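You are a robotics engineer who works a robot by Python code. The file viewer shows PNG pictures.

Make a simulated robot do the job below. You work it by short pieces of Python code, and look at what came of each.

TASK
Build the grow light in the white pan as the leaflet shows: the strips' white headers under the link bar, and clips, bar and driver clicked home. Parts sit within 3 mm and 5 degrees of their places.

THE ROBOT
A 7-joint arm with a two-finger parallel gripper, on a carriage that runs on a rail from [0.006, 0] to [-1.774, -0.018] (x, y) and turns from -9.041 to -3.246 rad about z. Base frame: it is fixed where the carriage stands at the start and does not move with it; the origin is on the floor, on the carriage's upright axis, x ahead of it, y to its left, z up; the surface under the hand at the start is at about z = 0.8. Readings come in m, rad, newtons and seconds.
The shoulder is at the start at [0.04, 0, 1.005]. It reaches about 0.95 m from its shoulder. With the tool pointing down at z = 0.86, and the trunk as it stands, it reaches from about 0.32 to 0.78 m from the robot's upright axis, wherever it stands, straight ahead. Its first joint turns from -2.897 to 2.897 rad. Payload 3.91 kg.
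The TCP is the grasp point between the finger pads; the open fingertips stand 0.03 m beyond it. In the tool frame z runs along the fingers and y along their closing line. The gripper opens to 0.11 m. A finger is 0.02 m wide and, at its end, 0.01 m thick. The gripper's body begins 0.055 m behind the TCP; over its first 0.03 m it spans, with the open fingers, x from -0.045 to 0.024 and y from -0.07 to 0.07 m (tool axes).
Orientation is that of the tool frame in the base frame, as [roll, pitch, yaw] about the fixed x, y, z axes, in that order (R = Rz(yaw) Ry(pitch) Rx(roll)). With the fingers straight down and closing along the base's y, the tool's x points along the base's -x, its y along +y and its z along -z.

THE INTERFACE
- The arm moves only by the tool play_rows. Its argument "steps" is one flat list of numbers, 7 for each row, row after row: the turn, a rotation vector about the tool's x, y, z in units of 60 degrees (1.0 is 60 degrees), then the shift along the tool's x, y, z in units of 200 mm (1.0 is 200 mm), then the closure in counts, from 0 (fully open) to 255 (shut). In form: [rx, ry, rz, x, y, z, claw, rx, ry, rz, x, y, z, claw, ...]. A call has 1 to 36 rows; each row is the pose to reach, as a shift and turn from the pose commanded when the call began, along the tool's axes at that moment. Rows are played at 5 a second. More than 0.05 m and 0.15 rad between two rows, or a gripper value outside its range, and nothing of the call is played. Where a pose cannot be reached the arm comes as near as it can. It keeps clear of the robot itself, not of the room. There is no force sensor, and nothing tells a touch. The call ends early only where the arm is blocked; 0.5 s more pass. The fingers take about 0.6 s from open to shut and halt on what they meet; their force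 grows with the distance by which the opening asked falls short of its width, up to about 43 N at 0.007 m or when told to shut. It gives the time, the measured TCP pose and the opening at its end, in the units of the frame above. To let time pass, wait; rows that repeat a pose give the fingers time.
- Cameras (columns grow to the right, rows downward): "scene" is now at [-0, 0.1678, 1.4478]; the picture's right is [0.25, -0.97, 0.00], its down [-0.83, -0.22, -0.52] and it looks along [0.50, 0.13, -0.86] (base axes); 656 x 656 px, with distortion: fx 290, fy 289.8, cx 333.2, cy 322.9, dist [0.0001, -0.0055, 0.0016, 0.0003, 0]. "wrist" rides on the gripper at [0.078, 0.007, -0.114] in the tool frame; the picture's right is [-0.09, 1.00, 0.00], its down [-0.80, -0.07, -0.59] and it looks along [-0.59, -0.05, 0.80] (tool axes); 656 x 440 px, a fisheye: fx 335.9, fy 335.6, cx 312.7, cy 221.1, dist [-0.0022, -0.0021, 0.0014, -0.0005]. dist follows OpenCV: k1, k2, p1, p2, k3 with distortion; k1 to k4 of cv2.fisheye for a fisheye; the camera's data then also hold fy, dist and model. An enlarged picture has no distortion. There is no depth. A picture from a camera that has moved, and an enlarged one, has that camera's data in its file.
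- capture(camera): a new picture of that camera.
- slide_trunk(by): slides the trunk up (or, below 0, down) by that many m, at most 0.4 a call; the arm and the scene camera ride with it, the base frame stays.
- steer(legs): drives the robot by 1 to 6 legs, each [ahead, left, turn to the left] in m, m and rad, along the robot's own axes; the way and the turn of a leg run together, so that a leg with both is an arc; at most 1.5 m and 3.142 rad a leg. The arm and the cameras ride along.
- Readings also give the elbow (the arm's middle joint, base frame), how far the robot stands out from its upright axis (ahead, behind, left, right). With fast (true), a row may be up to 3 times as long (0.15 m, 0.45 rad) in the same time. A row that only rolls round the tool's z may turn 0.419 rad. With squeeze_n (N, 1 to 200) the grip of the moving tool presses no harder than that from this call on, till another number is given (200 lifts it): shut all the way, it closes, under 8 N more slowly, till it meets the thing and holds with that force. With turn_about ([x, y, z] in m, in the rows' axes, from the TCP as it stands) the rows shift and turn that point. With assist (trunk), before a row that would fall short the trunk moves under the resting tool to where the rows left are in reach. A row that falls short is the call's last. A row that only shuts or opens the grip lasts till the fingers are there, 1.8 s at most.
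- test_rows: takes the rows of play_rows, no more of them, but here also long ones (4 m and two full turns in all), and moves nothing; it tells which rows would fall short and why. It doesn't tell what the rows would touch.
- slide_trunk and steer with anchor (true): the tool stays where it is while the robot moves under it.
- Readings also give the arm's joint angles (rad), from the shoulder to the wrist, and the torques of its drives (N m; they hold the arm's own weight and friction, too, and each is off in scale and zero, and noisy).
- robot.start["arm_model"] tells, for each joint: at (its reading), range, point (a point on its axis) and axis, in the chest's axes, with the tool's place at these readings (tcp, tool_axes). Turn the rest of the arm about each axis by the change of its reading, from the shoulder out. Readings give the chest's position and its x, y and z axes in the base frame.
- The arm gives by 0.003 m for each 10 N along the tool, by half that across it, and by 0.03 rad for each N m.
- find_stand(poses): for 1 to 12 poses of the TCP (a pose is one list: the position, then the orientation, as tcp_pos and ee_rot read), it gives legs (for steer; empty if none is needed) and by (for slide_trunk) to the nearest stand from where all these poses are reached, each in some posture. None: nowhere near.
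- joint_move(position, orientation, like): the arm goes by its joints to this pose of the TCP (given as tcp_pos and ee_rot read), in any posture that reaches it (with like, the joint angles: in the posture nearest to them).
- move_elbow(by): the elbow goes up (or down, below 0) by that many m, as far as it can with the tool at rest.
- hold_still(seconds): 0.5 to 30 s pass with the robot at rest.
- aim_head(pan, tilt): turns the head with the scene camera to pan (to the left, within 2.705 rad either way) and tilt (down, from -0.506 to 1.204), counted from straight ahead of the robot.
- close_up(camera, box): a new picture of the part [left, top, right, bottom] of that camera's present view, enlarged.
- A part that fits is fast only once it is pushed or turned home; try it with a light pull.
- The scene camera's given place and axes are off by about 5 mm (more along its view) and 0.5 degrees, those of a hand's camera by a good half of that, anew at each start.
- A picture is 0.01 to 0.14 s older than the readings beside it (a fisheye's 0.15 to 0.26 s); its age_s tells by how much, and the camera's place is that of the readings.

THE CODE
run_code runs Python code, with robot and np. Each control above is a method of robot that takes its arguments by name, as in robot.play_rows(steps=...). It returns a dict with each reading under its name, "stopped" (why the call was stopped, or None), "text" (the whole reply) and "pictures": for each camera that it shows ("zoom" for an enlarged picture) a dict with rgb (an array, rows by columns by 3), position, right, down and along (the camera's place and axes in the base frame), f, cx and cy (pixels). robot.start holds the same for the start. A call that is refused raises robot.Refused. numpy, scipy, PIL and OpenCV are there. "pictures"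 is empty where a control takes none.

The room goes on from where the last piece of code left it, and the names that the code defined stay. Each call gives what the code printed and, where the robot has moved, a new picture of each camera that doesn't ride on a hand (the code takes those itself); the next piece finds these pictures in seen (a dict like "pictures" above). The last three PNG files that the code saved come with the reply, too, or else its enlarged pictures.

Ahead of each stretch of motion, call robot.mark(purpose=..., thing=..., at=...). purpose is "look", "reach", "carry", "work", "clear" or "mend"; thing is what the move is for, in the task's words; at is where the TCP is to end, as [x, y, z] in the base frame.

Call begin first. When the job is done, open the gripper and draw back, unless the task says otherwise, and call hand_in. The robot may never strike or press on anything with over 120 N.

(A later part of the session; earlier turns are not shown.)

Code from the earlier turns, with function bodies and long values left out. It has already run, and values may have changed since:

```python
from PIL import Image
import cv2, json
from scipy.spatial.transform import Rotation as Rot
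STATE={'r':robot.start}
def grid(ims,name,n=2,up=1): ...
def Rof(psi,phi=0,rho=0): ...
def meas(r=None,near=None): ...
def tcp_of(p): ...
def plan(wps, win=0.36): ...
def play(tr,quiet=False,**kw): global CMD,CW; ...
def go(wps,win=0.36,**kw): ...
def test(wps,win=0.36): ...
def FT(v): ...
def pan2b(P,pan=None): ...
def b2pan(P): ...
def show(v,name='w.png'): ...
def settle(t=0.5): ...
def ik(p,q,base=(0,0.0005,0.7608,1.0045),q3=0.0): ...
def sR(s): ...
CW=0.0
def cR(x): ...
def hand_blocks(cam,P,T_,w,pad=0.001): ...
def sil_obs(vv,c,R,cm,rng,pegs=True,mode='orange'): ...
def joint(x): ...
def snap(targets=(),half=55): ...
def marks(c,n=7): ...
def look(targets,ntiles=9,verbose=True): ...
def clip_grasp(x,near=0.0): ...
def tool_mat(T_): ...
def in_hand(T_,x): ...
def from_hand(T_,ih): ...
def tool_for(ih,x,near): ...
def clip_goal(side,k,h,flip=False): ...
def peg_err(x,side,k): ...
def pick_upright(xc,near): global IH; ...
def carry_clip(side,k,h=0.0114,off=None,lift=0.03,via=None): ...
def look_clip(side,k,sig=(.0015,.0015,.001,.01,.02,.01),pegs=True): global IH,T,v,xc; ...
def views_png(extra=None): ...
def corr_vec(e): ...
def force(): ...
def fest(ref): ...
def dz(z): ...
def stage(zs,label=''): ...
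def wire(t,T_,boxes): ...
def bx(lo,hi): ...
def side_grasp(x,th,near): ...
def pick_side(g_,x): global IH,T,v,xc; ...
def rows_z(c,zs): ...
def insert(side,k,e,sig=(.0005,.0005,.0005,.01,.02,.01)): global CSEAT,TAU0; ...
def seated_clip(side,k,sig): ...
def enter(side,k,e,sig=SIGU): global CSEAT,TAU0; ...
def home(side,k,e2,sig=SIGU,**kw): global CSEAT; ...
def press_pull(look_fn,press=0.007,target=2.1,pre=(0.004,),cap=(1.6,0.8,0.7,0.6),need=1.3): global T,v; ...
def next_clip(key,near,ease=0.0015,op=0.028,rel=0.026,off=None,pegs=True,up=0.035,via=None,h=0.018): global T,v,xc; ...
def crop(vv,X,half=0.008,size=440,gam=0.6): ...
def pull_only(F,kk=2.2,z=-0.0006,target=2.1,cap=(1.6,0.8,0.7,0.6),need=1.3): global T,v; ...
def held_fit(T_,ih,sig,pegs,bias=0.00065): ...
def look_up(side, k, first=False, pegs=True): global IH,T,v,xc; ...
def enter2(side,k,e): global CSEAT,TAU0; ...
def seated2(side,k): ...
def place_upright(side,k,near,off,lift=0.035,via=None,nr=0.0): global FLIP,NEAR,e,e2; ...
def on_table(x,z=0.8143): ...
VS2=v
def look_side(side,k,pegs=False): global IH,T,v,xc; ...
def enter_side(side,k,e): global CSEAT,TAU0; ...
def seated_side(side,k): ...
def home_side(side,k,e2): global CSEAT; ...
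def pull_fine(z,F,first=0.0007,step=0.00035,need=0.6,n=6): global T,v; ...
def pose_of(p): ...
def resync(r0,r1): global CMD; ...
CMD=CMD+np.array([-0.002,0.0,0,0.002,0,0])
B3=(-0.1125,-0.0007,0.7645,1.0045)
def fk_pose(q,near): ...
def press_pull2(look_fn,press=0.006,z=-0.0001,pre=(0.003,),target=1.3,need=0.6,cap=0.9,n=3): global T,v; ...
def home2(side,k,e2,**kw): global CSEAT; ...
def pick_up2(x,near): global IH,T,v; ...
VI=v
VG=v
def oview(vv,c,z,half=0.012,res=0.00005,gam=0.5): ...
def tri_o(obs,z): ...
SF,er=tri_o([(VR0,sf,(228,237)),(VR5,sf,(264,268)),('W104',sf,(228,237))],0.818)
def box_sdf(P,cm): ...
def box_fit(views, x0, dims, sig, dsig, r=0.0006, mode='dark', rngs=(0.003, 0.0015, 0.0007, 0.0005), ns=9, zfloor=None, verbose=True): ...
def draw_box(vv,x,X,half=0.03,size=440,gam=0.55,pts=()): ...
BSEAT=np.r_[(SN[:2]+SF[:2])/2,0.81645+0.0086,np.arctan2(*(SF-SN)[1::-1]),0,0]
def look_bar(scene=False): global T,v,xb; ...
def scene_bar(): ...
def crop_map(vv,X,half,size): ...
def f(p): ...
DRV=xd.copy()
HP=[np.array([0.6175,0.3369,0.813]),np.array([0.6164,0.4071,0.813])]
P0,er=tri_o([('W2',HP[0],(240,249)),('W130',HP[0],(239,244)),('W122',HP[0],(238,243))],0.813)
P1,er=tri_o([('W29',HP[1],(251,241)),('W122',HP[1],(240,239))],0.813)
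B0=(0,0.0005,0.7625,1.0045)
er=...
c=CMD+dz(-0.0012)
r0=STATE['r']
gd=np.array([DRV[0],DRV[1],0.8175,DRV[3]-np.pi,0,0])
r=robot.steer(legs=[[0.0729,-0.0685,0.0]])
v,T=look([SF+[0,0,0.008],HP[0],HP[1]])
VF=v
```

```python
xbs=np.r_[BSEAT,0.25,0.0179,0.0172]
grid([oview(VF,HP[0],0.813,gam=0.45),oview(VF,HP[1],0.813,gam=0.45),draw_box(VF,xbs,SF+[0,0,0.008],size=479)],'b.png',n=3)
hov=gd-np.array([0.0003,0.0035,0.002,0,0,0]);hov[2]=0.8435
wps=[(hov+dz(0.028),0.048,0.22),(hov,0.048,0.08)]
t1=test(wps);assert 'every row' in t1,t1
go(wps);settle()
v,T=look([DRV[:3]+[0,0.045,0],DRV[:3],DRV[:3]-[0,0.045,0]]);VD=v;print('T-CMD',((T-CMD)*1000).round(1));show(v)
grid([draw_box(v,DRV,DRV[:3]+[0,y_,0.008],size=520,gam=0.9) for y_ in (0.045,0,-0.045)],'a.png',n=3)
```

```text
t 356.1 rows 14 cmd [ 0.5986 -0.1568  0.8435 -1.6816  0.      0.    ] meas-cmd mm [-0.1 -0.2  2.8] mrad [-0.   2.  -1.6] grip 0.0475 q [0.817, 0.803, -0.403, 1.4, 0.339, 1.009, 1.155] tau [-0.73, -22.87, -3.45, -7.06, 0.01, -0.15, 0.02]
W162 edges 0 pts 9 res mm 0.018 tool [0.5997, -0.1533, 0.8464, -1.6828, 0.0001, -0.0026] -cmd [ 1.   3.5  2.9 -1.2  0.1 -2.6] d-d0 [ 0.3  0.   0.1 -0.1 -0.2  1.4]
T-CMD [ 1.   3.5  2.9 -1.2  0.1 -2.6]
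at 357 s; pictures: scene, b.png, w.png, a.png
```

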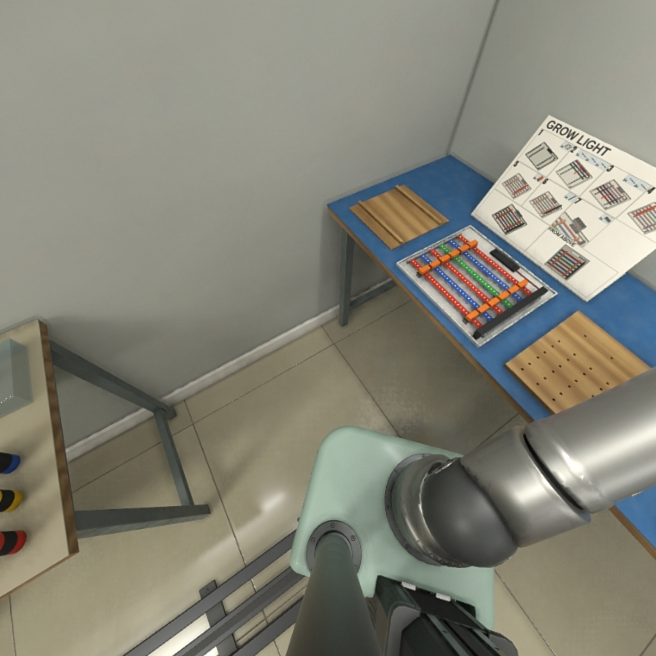

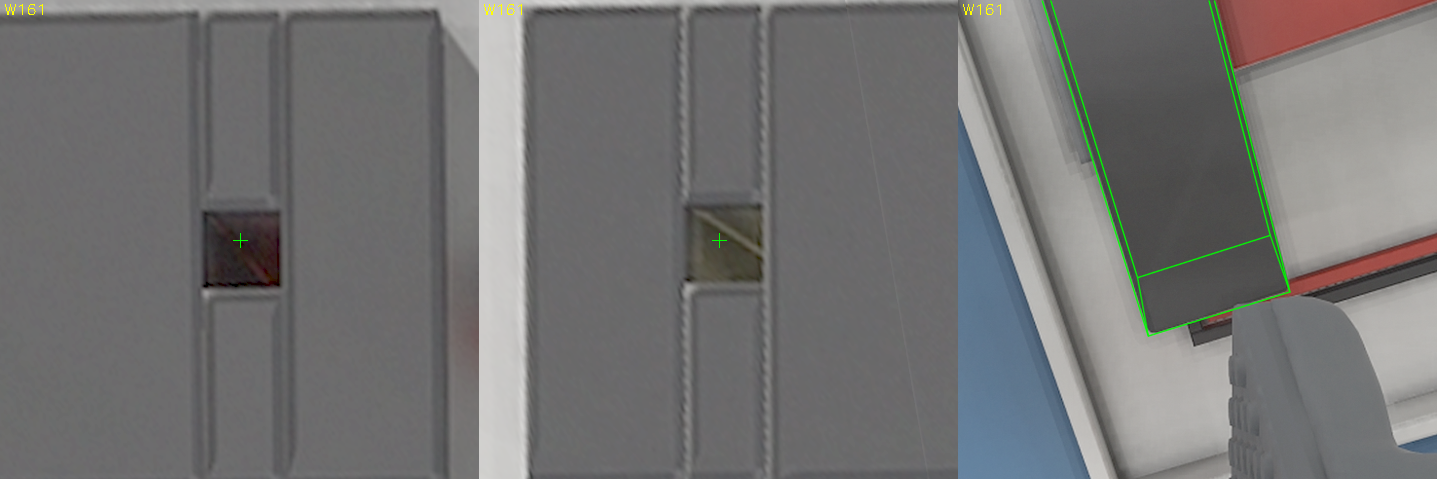

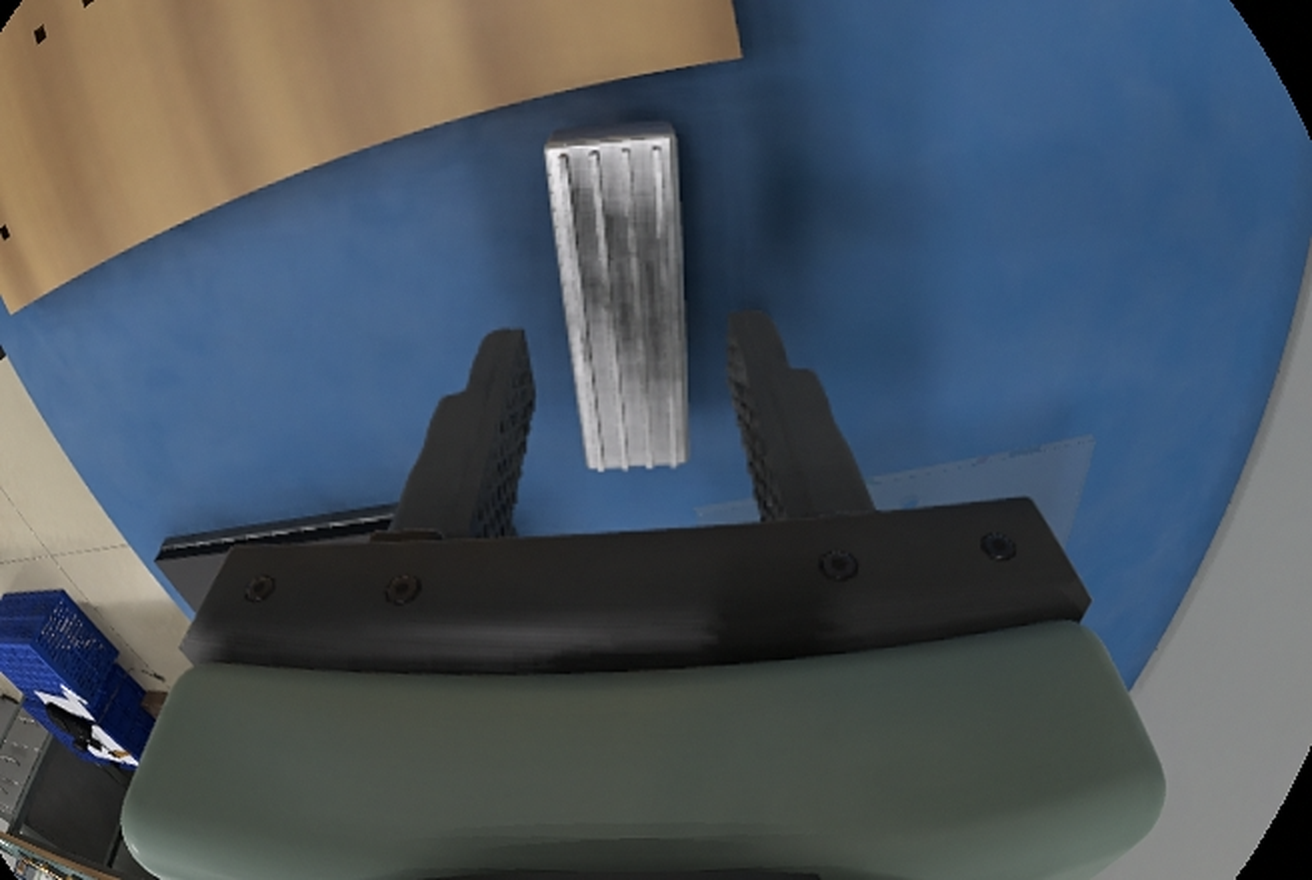

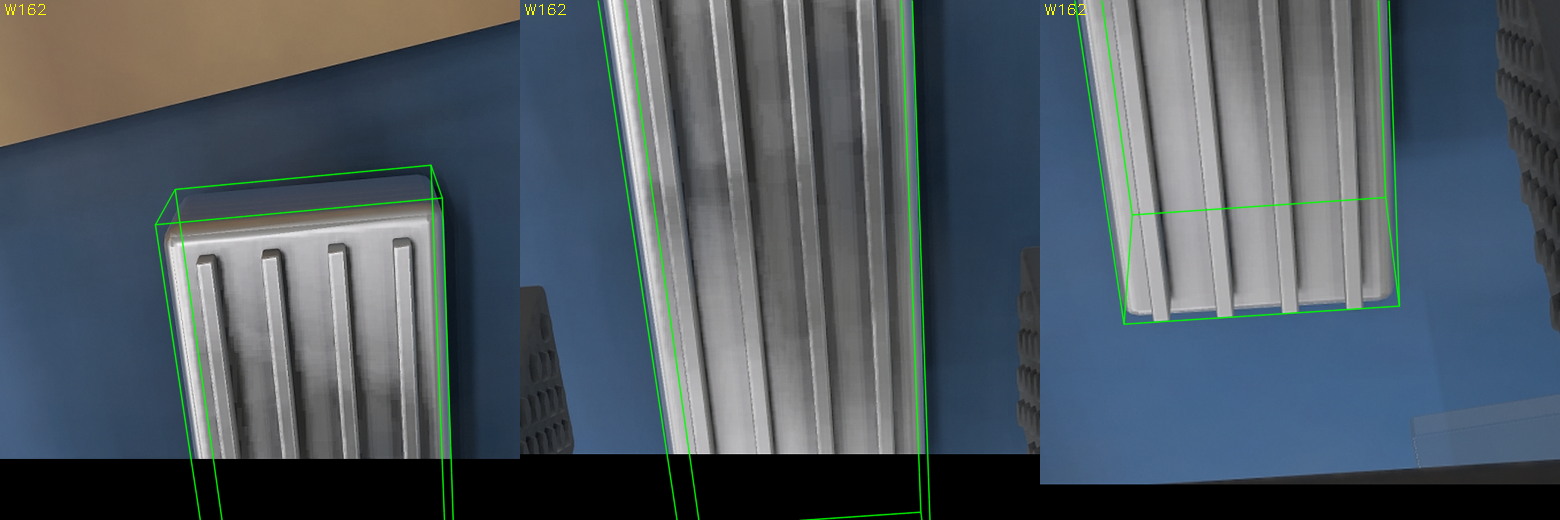

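```python
ax=cR(DRV)[:,0];EP=DRV[:3]+ax*0.044;EM=DRV[:3]-ax*0.044;ZF=0.8334
def ov2(vv,c,z):
    im=oview(vv,c,z,half=0.018,res=0.000075,gam=1.0);return im
grid([ov2(VD,EP,ZF),ov2('W0',EP,ZF),ov2(VG,EP,ZF),ov2(VD,EM,ZF),ov2('W0',EM,ZF),ov2(VI,EM,ZF)],'a.png',n=3)
xd=box_fit([VD,'W0',VG,VI,'W1',VS2],DRV[:6],[0.0985,0.031,0.021],(.002,.002,.002,.02,.0005,.01),(.002,.002,.002),r=0.0015,mode='other',rngs=(0.0012,0.0007,0.0005),ns=6,zfloor=0.8084)
```

```text
[0.599, -0.1537, 0.8192, 1.4557, -0.0003, 0.0124, 0.0995, 0.0314, 0.0215] n [49, 47, 0, 4, 35, 30] inl 0.86 med 0.114 sd [0.04, 0.03, 0.05, 1.02, 0.48, 4.31, 0.06, 0.05, 0.11]
at 357 s; pictures: a.png
```

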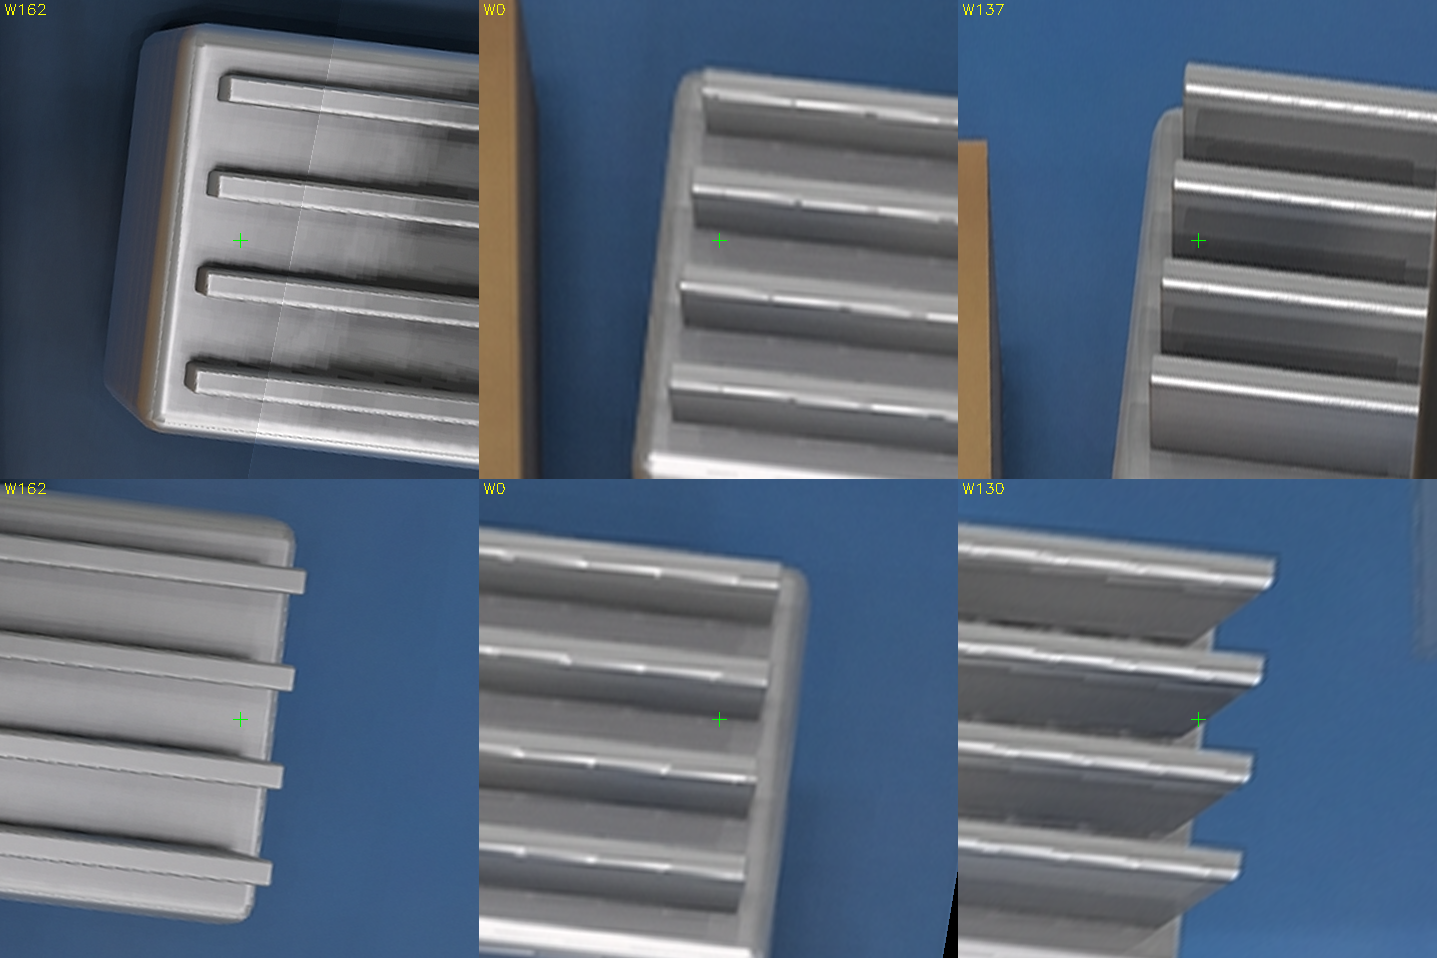

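```python
def tri_o2(obs,z,res=0.000075):
    A=np.zeros((3,3));b=np.zeros(3);L=[]
    for vv,c,(u,w_) in obs:
        X=np.array([c[0]+(240-w_)*res,c[1]+(240-u)*res,z]);o=FT(vv)[0]['position'];d=X-o;d/=np.linalg.norm(d)
        M=np.eye(3)-np.outer(d,d);A+=M;b+=M@o;L.append((M,o))
    X=np.linalg.solve(A,b);return X,[round(float(np.linalg.norm(M@(X-o))*1000),2) for M,o in L]
FP,er=tri_o2([(VD,EP,(213,234)),('W0',EP,(208.5,228.3)),(VG,EP,(211,224))],ZF);print(FP.round(5),er)
FM,er=tri_o2([(VD,EM,(288,249)),('W0',EM,(283.5,242.8)),(VI,EM,(300,241))],ZF);print(FM.round(5),er)
print('centre',((FP+FM)/2).round(5),'fin length',np.linalg.norm(FP-FM).round(5),'yaw',np.arctan2(*(FP-FM)[1::-1]).round(4))
```

```text
[ 0.60427 -0.1074   0.83392] [0.08, 0.11, 0.04]
[ 0.59335 -0.20028  0.83404] [0.16, 0.08, 0.22]
centre [ 0.59881 -0.15384  0.83398] fin length 0.09352 yaw 1.4538
at 357 s; pictures: none, as the robot has not moved
```

```python
DRV=np.array([0.5988,-0.1538,0.8194,1.4545,0,0,0.0998,0.0316,0.022])
gd=np.array([DRV[0],DRV[1],0.8165,DRV[3]-np.pi,0,0]);d=gd-T;d[3:]*=0.6;d[4:]=0
m_=CMD+d;m_[2]=CMD[2]+d[2]*0.35
tr=list(plan([(m_,None,0.07),(CMD+d,None,0.07)],0.2));tr.append(np.r_[tr[-1][:6],0.0])
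r=play(tr,squeeze_n=200);settle()
v,T=look([DRV[:3]+[0,0.045,0.01],DRV[:3],DRV[:3]-[0,0.045,-0.01]]);VD2=v;print('T-CMD',((T-CMD)*1000).round(1));show(v)
ax=cR(DRV)[:,0];EP=DRV[:3]+ax*0.04675;EM=DRV[:3]-ax*0.04675;ZF=0.834
def fin_view(vv,x):
    R=cR(x);ims=[]
    for s_ in (1,-1):
        c_=x[:3]+R@[s_*0.04675,0,0.0146];im=ov2(vv,c_,c_[2]).copy()
        for k in (-1.5,-0.5,0.5,1.5):
            p=R@[0,k*0.00733,0];cv2.drawMarker(im,(int(round(240-p[1]/0.000075)),int(round(240-p[0]/0.000075))),(255,0,255),cv2.MARKER_CROSS,10,1)
        ims.append(im)
    return ims
grid(fin_view(VD,DRV)+fin_view(VD2,DRV),'a.png')
```

```text
t 358.1 rows 4 cmd [ 0.5978 -0.1573  0.8136 -1.6842  0.      0.    ] meas-cmd mm [1.4 1.4 2.8] mrad [ 0.6 -0.  -1.6] grip 0.0311 q [0.822, 0.843, -0.391, 1.412, 0.354, 0.958, 1.145] tau [-0.62, -22.9, -3.35, -6.15, -0.04, 0.03, 0.01]
W163 edges 0 pts 0 res mm 0.000 tool [0.6004, -0.1527, 0.8178, -1.683, -0.0019, -0.0027] -cmd [ 2.7  4.7  4.3  1.2 -1.9 -2.7] d-d0 [0. 0. 0. 0. 0. 0.]
T-CMD [ 2.7  4.7  4.3  1.2 -1.9 -2.7]
at 359 s; pictures: scene, w.png, a.png
```

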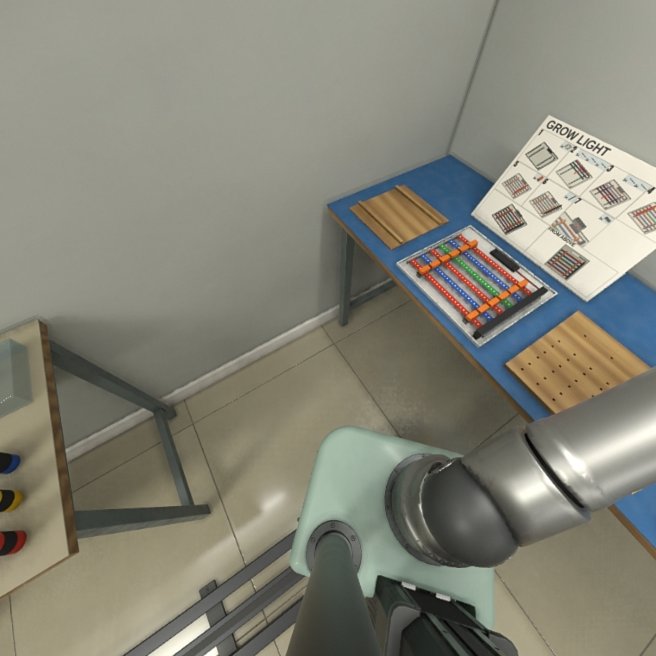

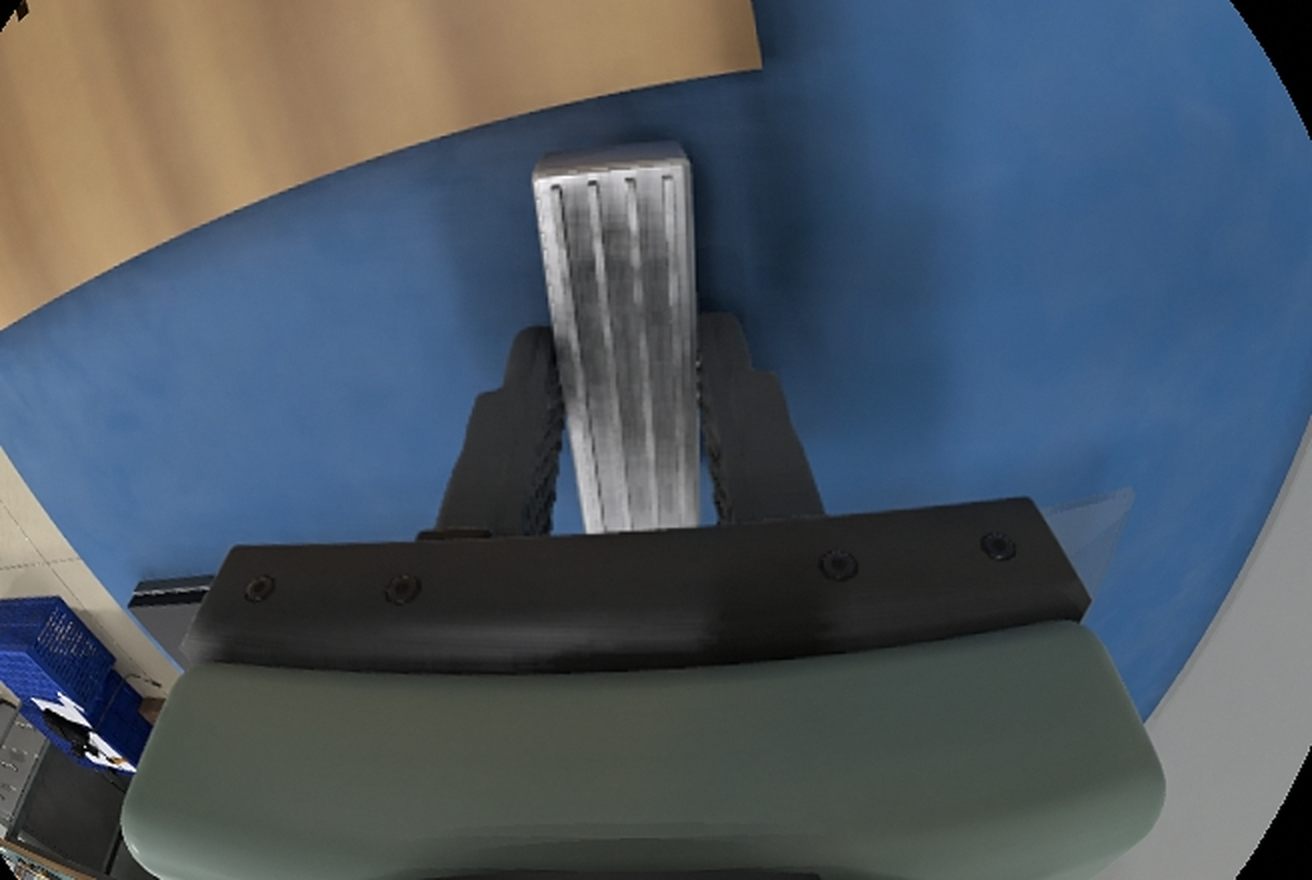

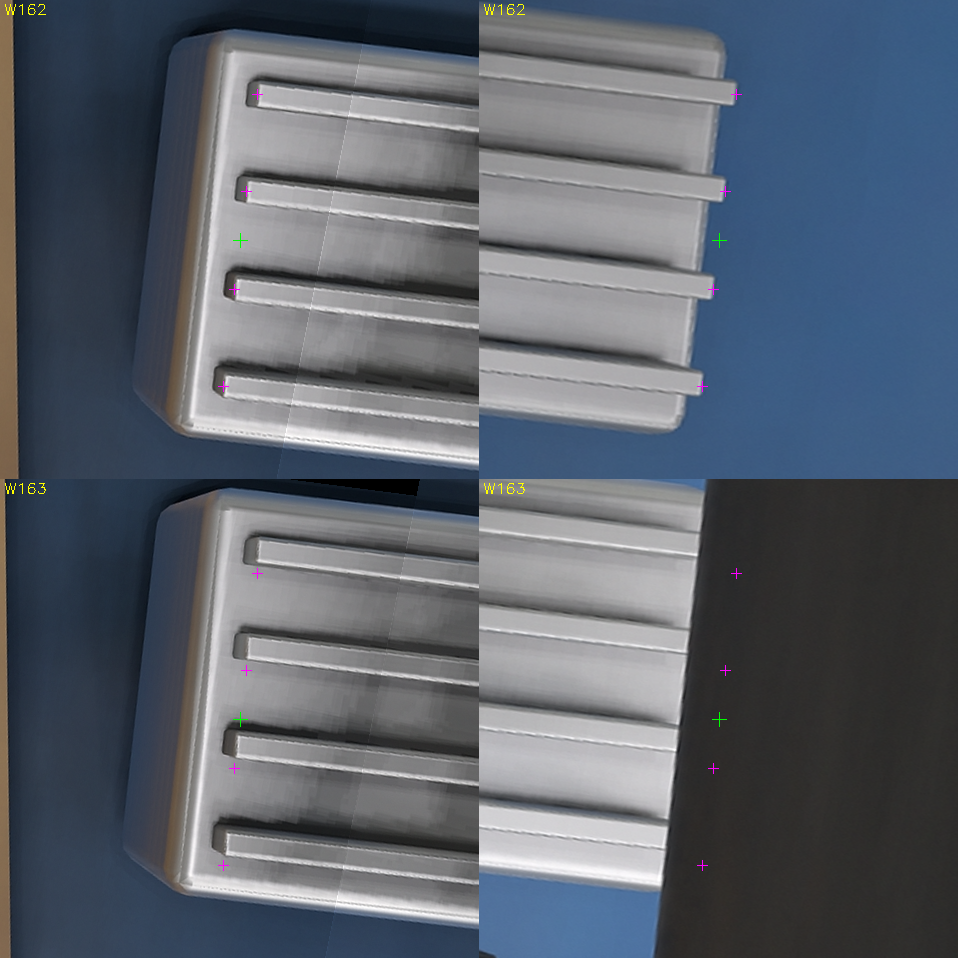

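```python
x1=DRV[:6].copy();x1[:3]+=[0.0016,-0.0001,-0.0002];x1[3]=T[3]+np.pi
ih=in_hand(T,x1);print((ih[0]*1000).round(2));ih[0][1]=0
IHD=(ih[0],Rof(0).T@Rot.from_euler('z',np.pi).as_matrix())
DSEAT=np.array([0.6166,0.37185,0.8133+0.011,1.583,0,0])
Tg=tool_for(IHD,DSEAT,-1.56);print(Tg.round(4))
OFFD=np.array([0.0005,0.0035,0.003,0,0,0])
c=Tg-OFFD+dz(0.0135);b=c.copy();b[2]=0.868;a=CMD.copy();a[2]=0.868
robot.mark(purpose='carry',thing='driver',at=list(tcp_of(Tg)))
wps=[(a,None,0.12),(b,None,0.22),(c,None,0.06)]
t1=test(wps);assert 'every row' in t1,t1
go(wps);settle()
def look_drv():
    global v,T,xd
    x0=from_hand(CMD+OFFD,IHD)
    v,T=look([x0[:3]+[0,0.045,0.012],x0[:3]]);xd=from_hand(T,IHD);R=cR(xd)
    P=np.array([xd[:3]+R@[sx*0.035,0,-0.011-0.0084] for sx in(-1,1)]);Q=np.array([DSEAT[:3]+cR(DSEAT)@[sx*0.035,0,-0.011] for sx in(-1,1)]);e=(P-Q)*1000
    print('  T-CMD',((T-CMD)*1000).round(1),'pegs (x,y,height)',e.round(2).tolist(),'over seat %.2f'%((xd[2]-DSEAT[2])*1000))
    return e
e=look_drv();show(v);grid([fin_view(v,xd)[0],draw_box(v,np.r_[xd,DRV[6:]],xd[:3],size=479,gam=0.9)],'a.png')
```

```text
[-1.24  0.11 -1.35]
[ 0.6166  0.3731  0.8229 -1.5586 -0.      0.    ]
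t 362.7 rows 19 cmd [ 0.6161  0.3696  0.8334 -1.5586  0.      0.    ] meas-cmd mm [-0.7  1.   2. ] mrad [-5.  -0.   2.6] grip 0.0311 q [0.096, 1.031, -0.326, 0.955, 0.3, 1.194, 1.943] tau [-0.72, -27.22, -2.73, -8.12, -0.03, -0.12, 0.07]
W164 edges 6 pts 92 res mm 0.028 tool [0.6158, 0.3727, 0.8358, -1.5607, 0.0008, 0.0011] -cmd [-0.3  3.1  2.3 -2.1  0.8  1.1] d-d0 [-0.1 -0.1 -0.6 -0.8  0.9  1.4]
  T-CMD [-0.3  3.1  2.3 -2.1  0.8  1.1] pegs (x,y,height) [[-0.83, -0.45, 4.45], [-0.68, -0.45, 4.39]] over seat 12.82
at 363 s; pictures: scene, w.png, a.png
```

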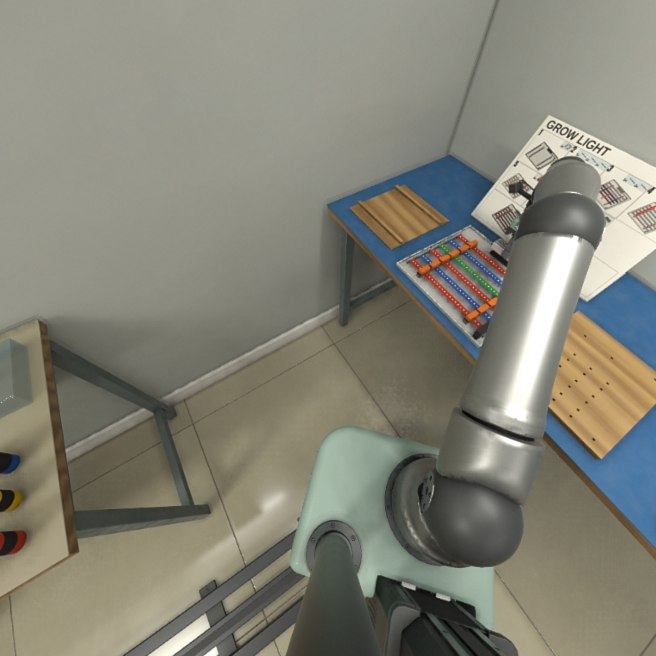

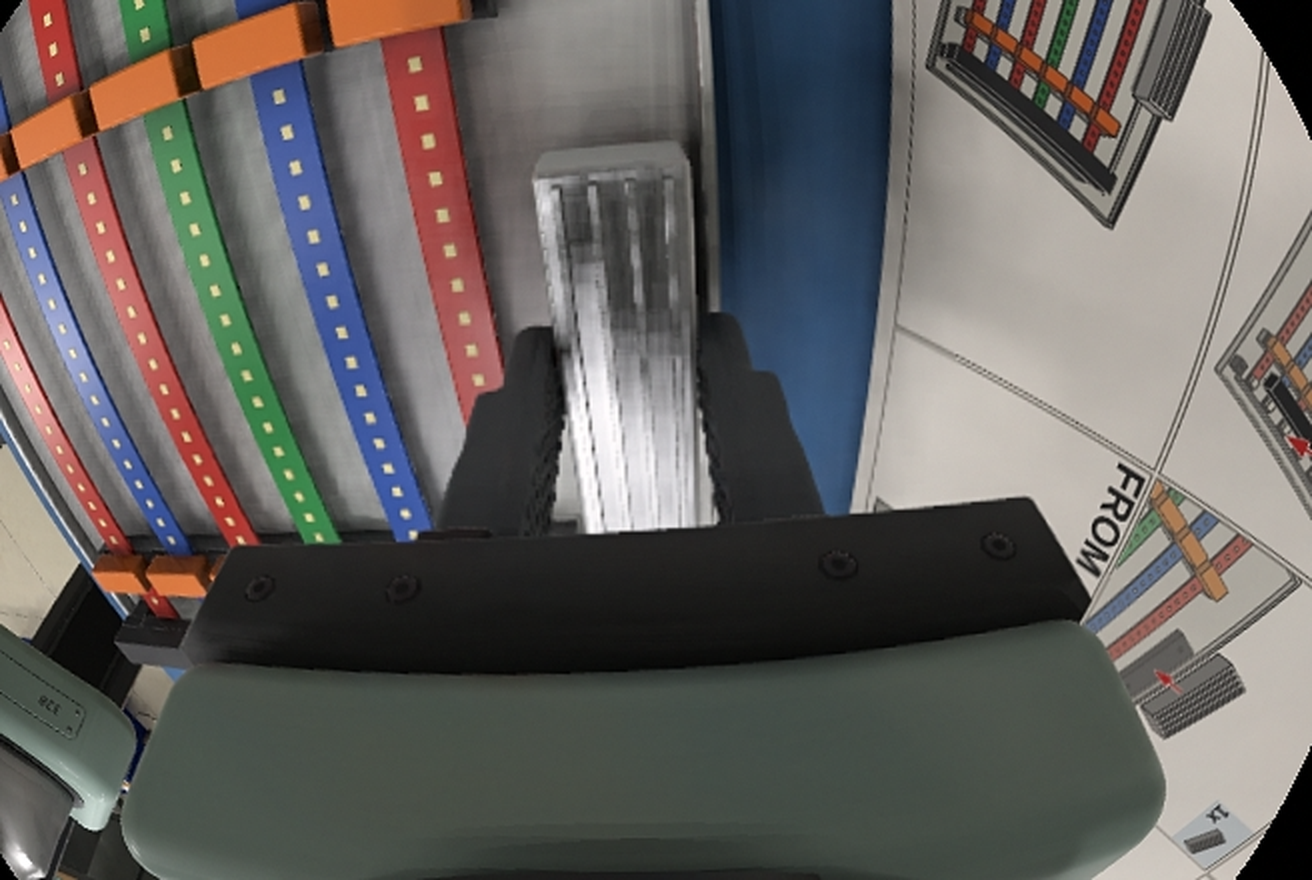

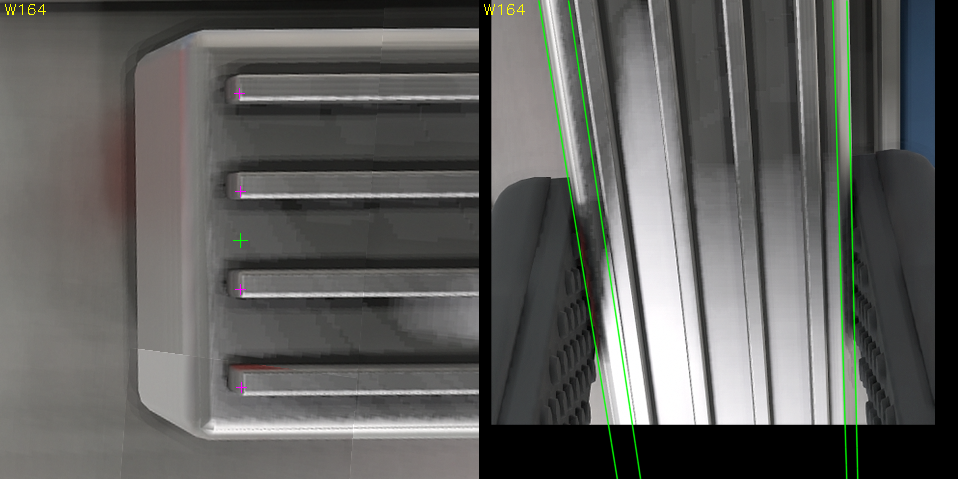

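```python
IHD=(IHD[0]+np.array([0,0.00025,0]),IHD[1]);print(((from_hand(T,IHD)-xd)*1000).round(2))
TAU0=force()[1]
CSEAT=CMD+np.array([0.0005,0.0004,-(xd[2]-DSEAT[2]),0,0,0])
robot.mark(purpose='work',thing='driver',at=list(tcp_of(CSEAT)))
play(rows_z(CSEAT,(0.0105,0.0062)),quiet=True);F1=fest(TAU0);settle();F=(F1+fest(TAU0))/2
print('force',F,'dtau',(force()[1]-TAU0).round(2))
e=look_drv();show(v);grid([fin_view(v,xd)[0],draw_box(v,np.r_[xd,DRV[6:]],xd[:3],size=479,gam=0.9)],'a.png')
```

```text
[0.25 0.   0.   0.   0.   0.  ]
force [ 0.1  0.3 -0.1] dtau [-0.23  0.22  0.22 -0.11  0.   -0.03 -0.01]
W165 edges 6 pts 82 res mm 0.026 tool [0.617, 0.3732, 0.8292, -1.5606, 0.0014, 0.0015] -cmd [ 0.4  3.2  2.3 -2.   1.4  1.5] d-d0 [-0.4 -0.8 -1.2 -2.4  2.3  0.2]
  T-CMD [ 0.4  3.2  2.3 -2.   1.4  1.5] pegs (x,y,height) [[0.62, 0.08, -2.12], [0.76, 0.09, -2.22]] over seat 6.23
at 365 s; pictures: scene, w.png, a.png
```

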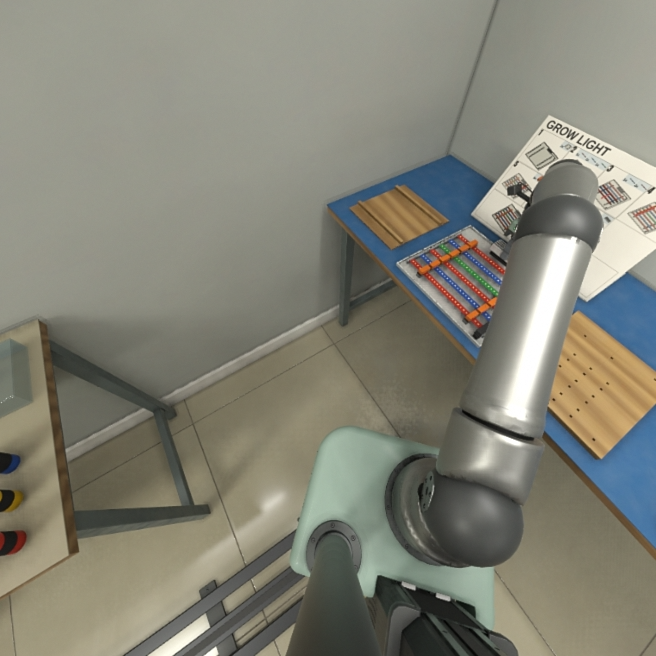

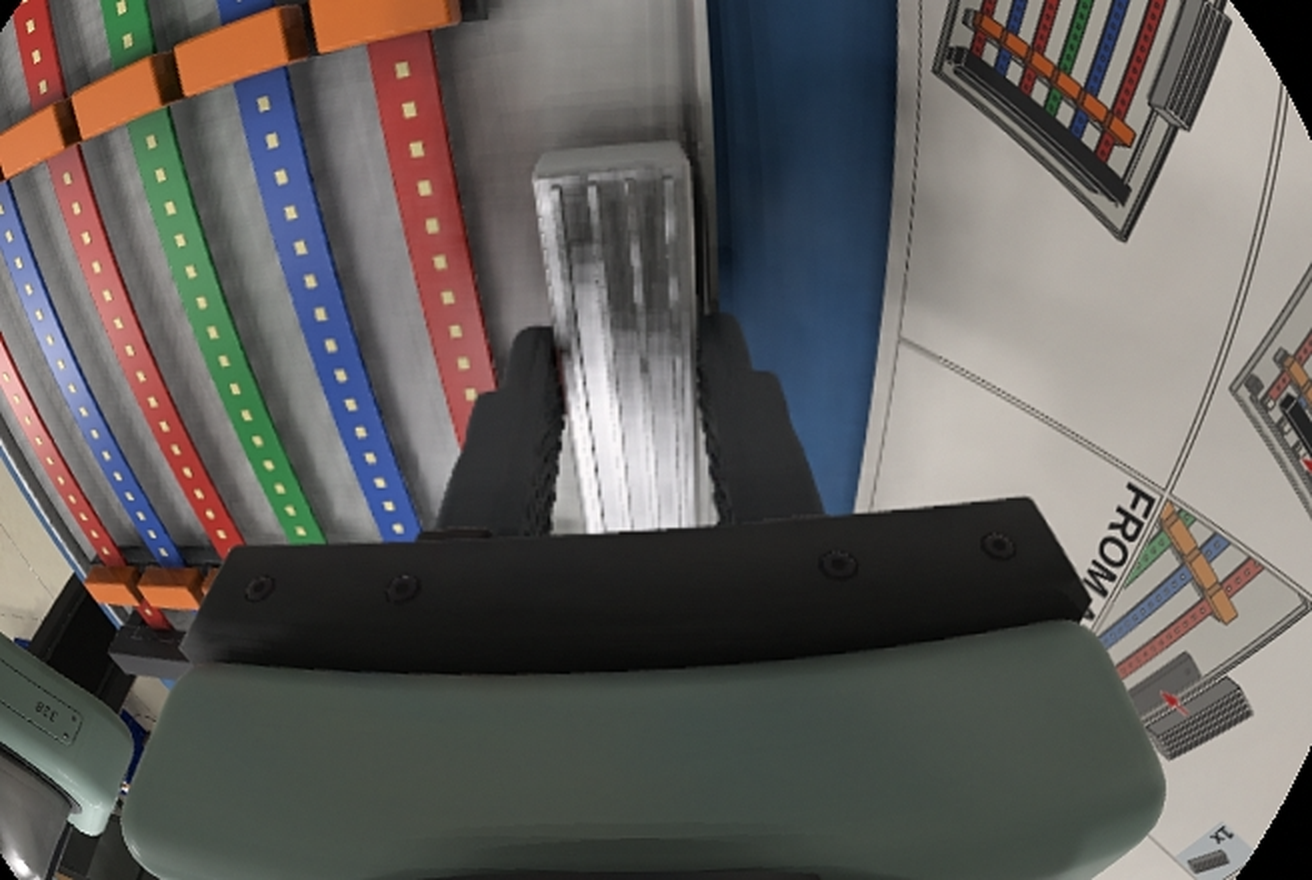

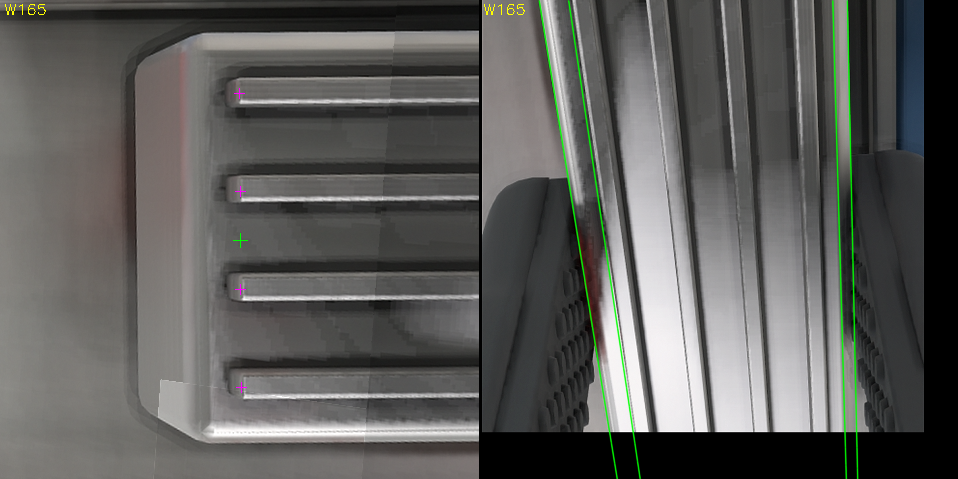

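```python
CSEAT=CMD+np.array([-0.0005,0,-(xd[2]-DSEAT[2]),0,0,0])
play(rows_z(CSEAT,(0.0025,)),quiet=True);F=fest(TAU0);print('at 2.5 mm',F)
if F[2]>-3:
    def seated_drv():
        look_drv();return bool(xd[2]-DSEAT[2]<0.0009)
    res=press_pull2(seated_drv,press=0.009,z=0.0001,pre=(),target=1.5,need=1.0,cap=1.0,n=4);print(res)
show(v);grid([fin_view(v,xd)[0],draw_box(v,np.r_[xd,DRV[6:]],xd[:3],size=479,gam=0.9)],'a.png')
```

```text
at 2.5 mm [-1.2  0.9 -1.7]
W166 edges 6 pts 79 res mm 0.027 tool [0.6167, 0.3728, 0.8225, -1.5607, 0.001, 0.011] -cmd [ 0.6  2.8  1.8 -2.1  1.  11. ] d-d0 [ 0.7 -0.3 -0.4 -2.4  0.8  0.4]
  T-CMD [ 0.6  2.8  1.8 -2.1  1.  11. ] pegs (x,y,height) [[0.45, -0.27, -8.82], [0.59, -0.26, -8.89]] over seat -0.46
  press [  0.7   2.9 -15.8] k 2.2 N/mm eased [-0.6  2.   0.6]
  pull cmd 0.5 force [-0.4  1.   4.6] rise 0.01 xy [616.64 372.86]
True
at 368 s; pictures: scene, w.png, a.png
```

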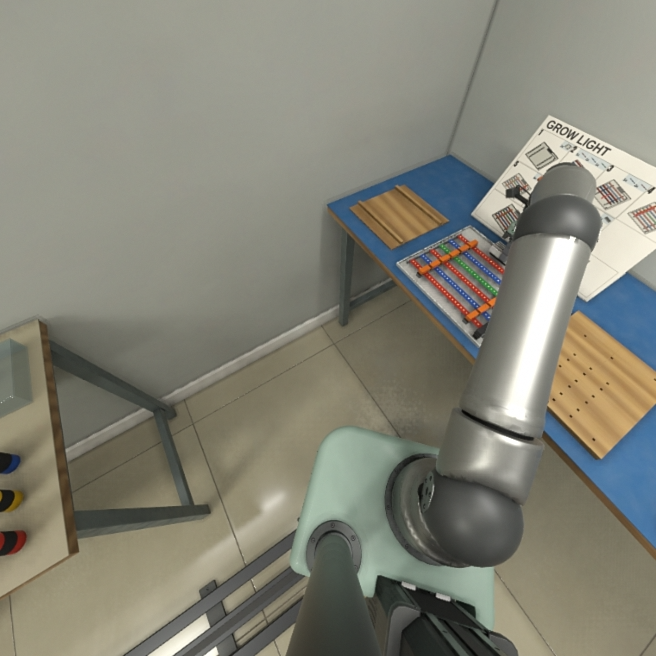

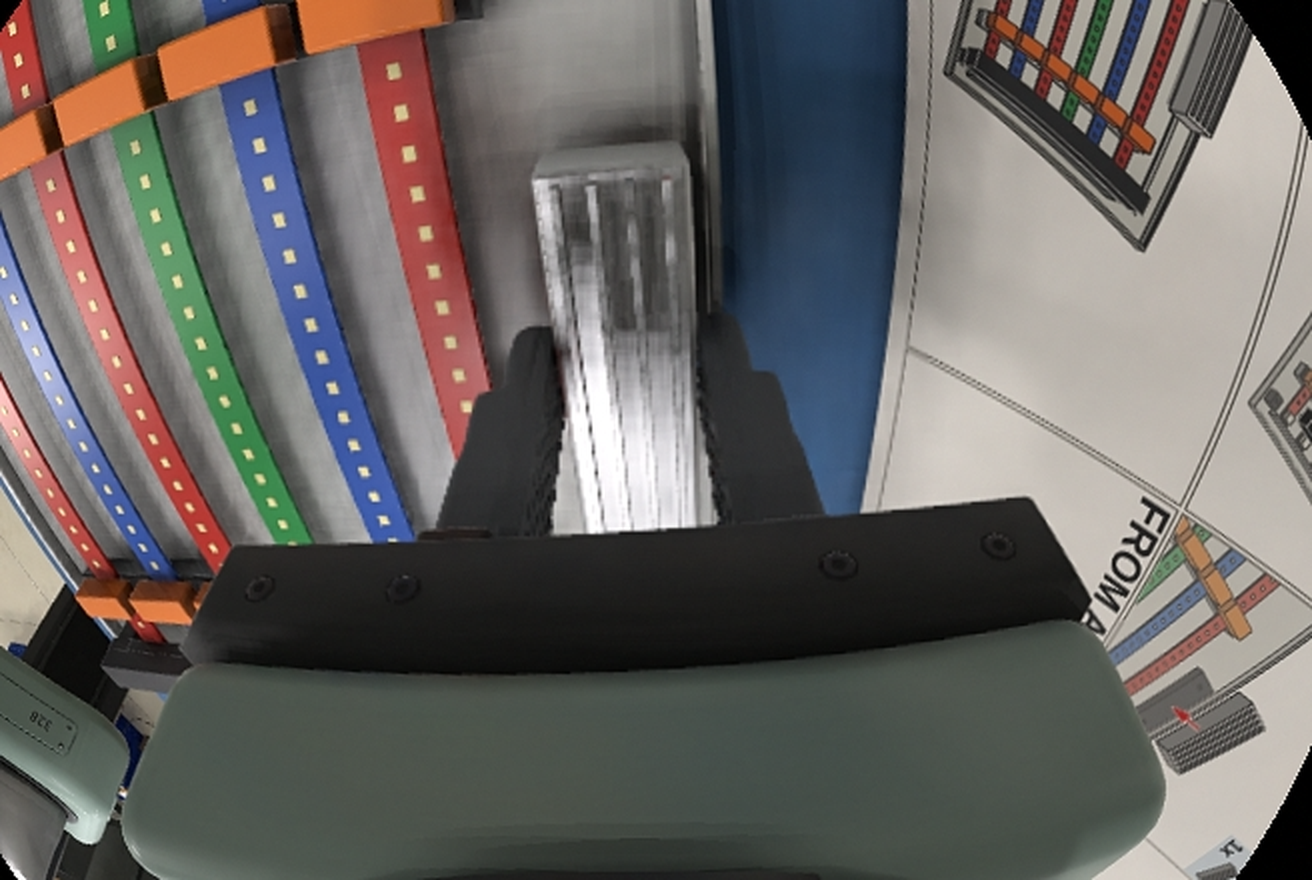

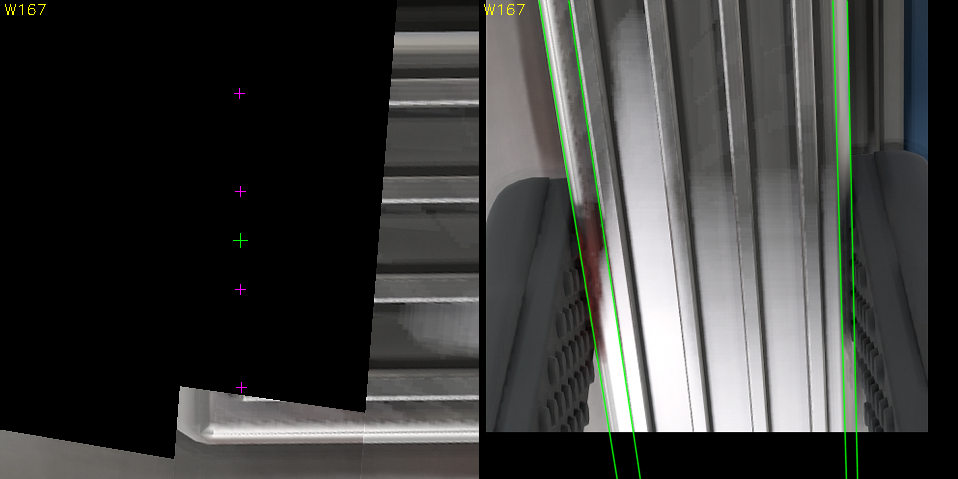

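```python
end=np.array([0.42,0.12,0.97,-0.1,0,0])
c=CMD+dz(-0.0012)
wps=[(c+dz(0.045),None,0.10),(c+np.array([-0.03,-0.03,0.085,0.2,0,0]),0.07,0.2),(end,0.11,0.22)]
t1=test(wps);assert 'every row' in t1,t1
robot.mark(purpose='clear',thing='driver',at=list(tcp_of(end)))
play([np.r_[c,CW],np.r_[c,0.046]],quiet=True)
go(wps);settle()
v,T=look([pan2b([u_,v_,0.82]) for u_ in (-0.07,0.05,0.13) for v_ in (-0.11,0.0,0.10)],ntiles=4);VE=v;show(v)
z=robot.close_up(camera='scene',box=[385,205,565,365])['pictures']['zoom'];Image.fromarray(z['rgb']).resize((z['rgb'].shape[1]*2,z['rgb'].shape[0]*2),Image.LANCZOS).save('a.png')
```

```text
t 372.3 rows 15 cmd [ 0.42  0.12  0.97 -0.1   0.    0.  ] meas-cmd mm [-1.1  2.2  1. ] mrad [-2.6  2.  -1.6] grip 0.1092 q [0.358, 0.147, -0.185, 2.016, 0.028, 0.981, 0.307] tau [-0.41, -12.73, -0.8, -7.01, 0.06, -0.13, 0.01]
W168 edges 18 pts 137 res mm 0.050 tool [0.4185, 0.1231, 0.9715, -0.1005, 0.0041, -0.0011] -cmd [-1.5  3.1  1.5 -0.5  4.1 -1.1] d-d0 [ 0.6 -1.2 -1.2 -0.7 -1.9 -0. ]
at 373 s; pictures: scene, w.png, a.png
```

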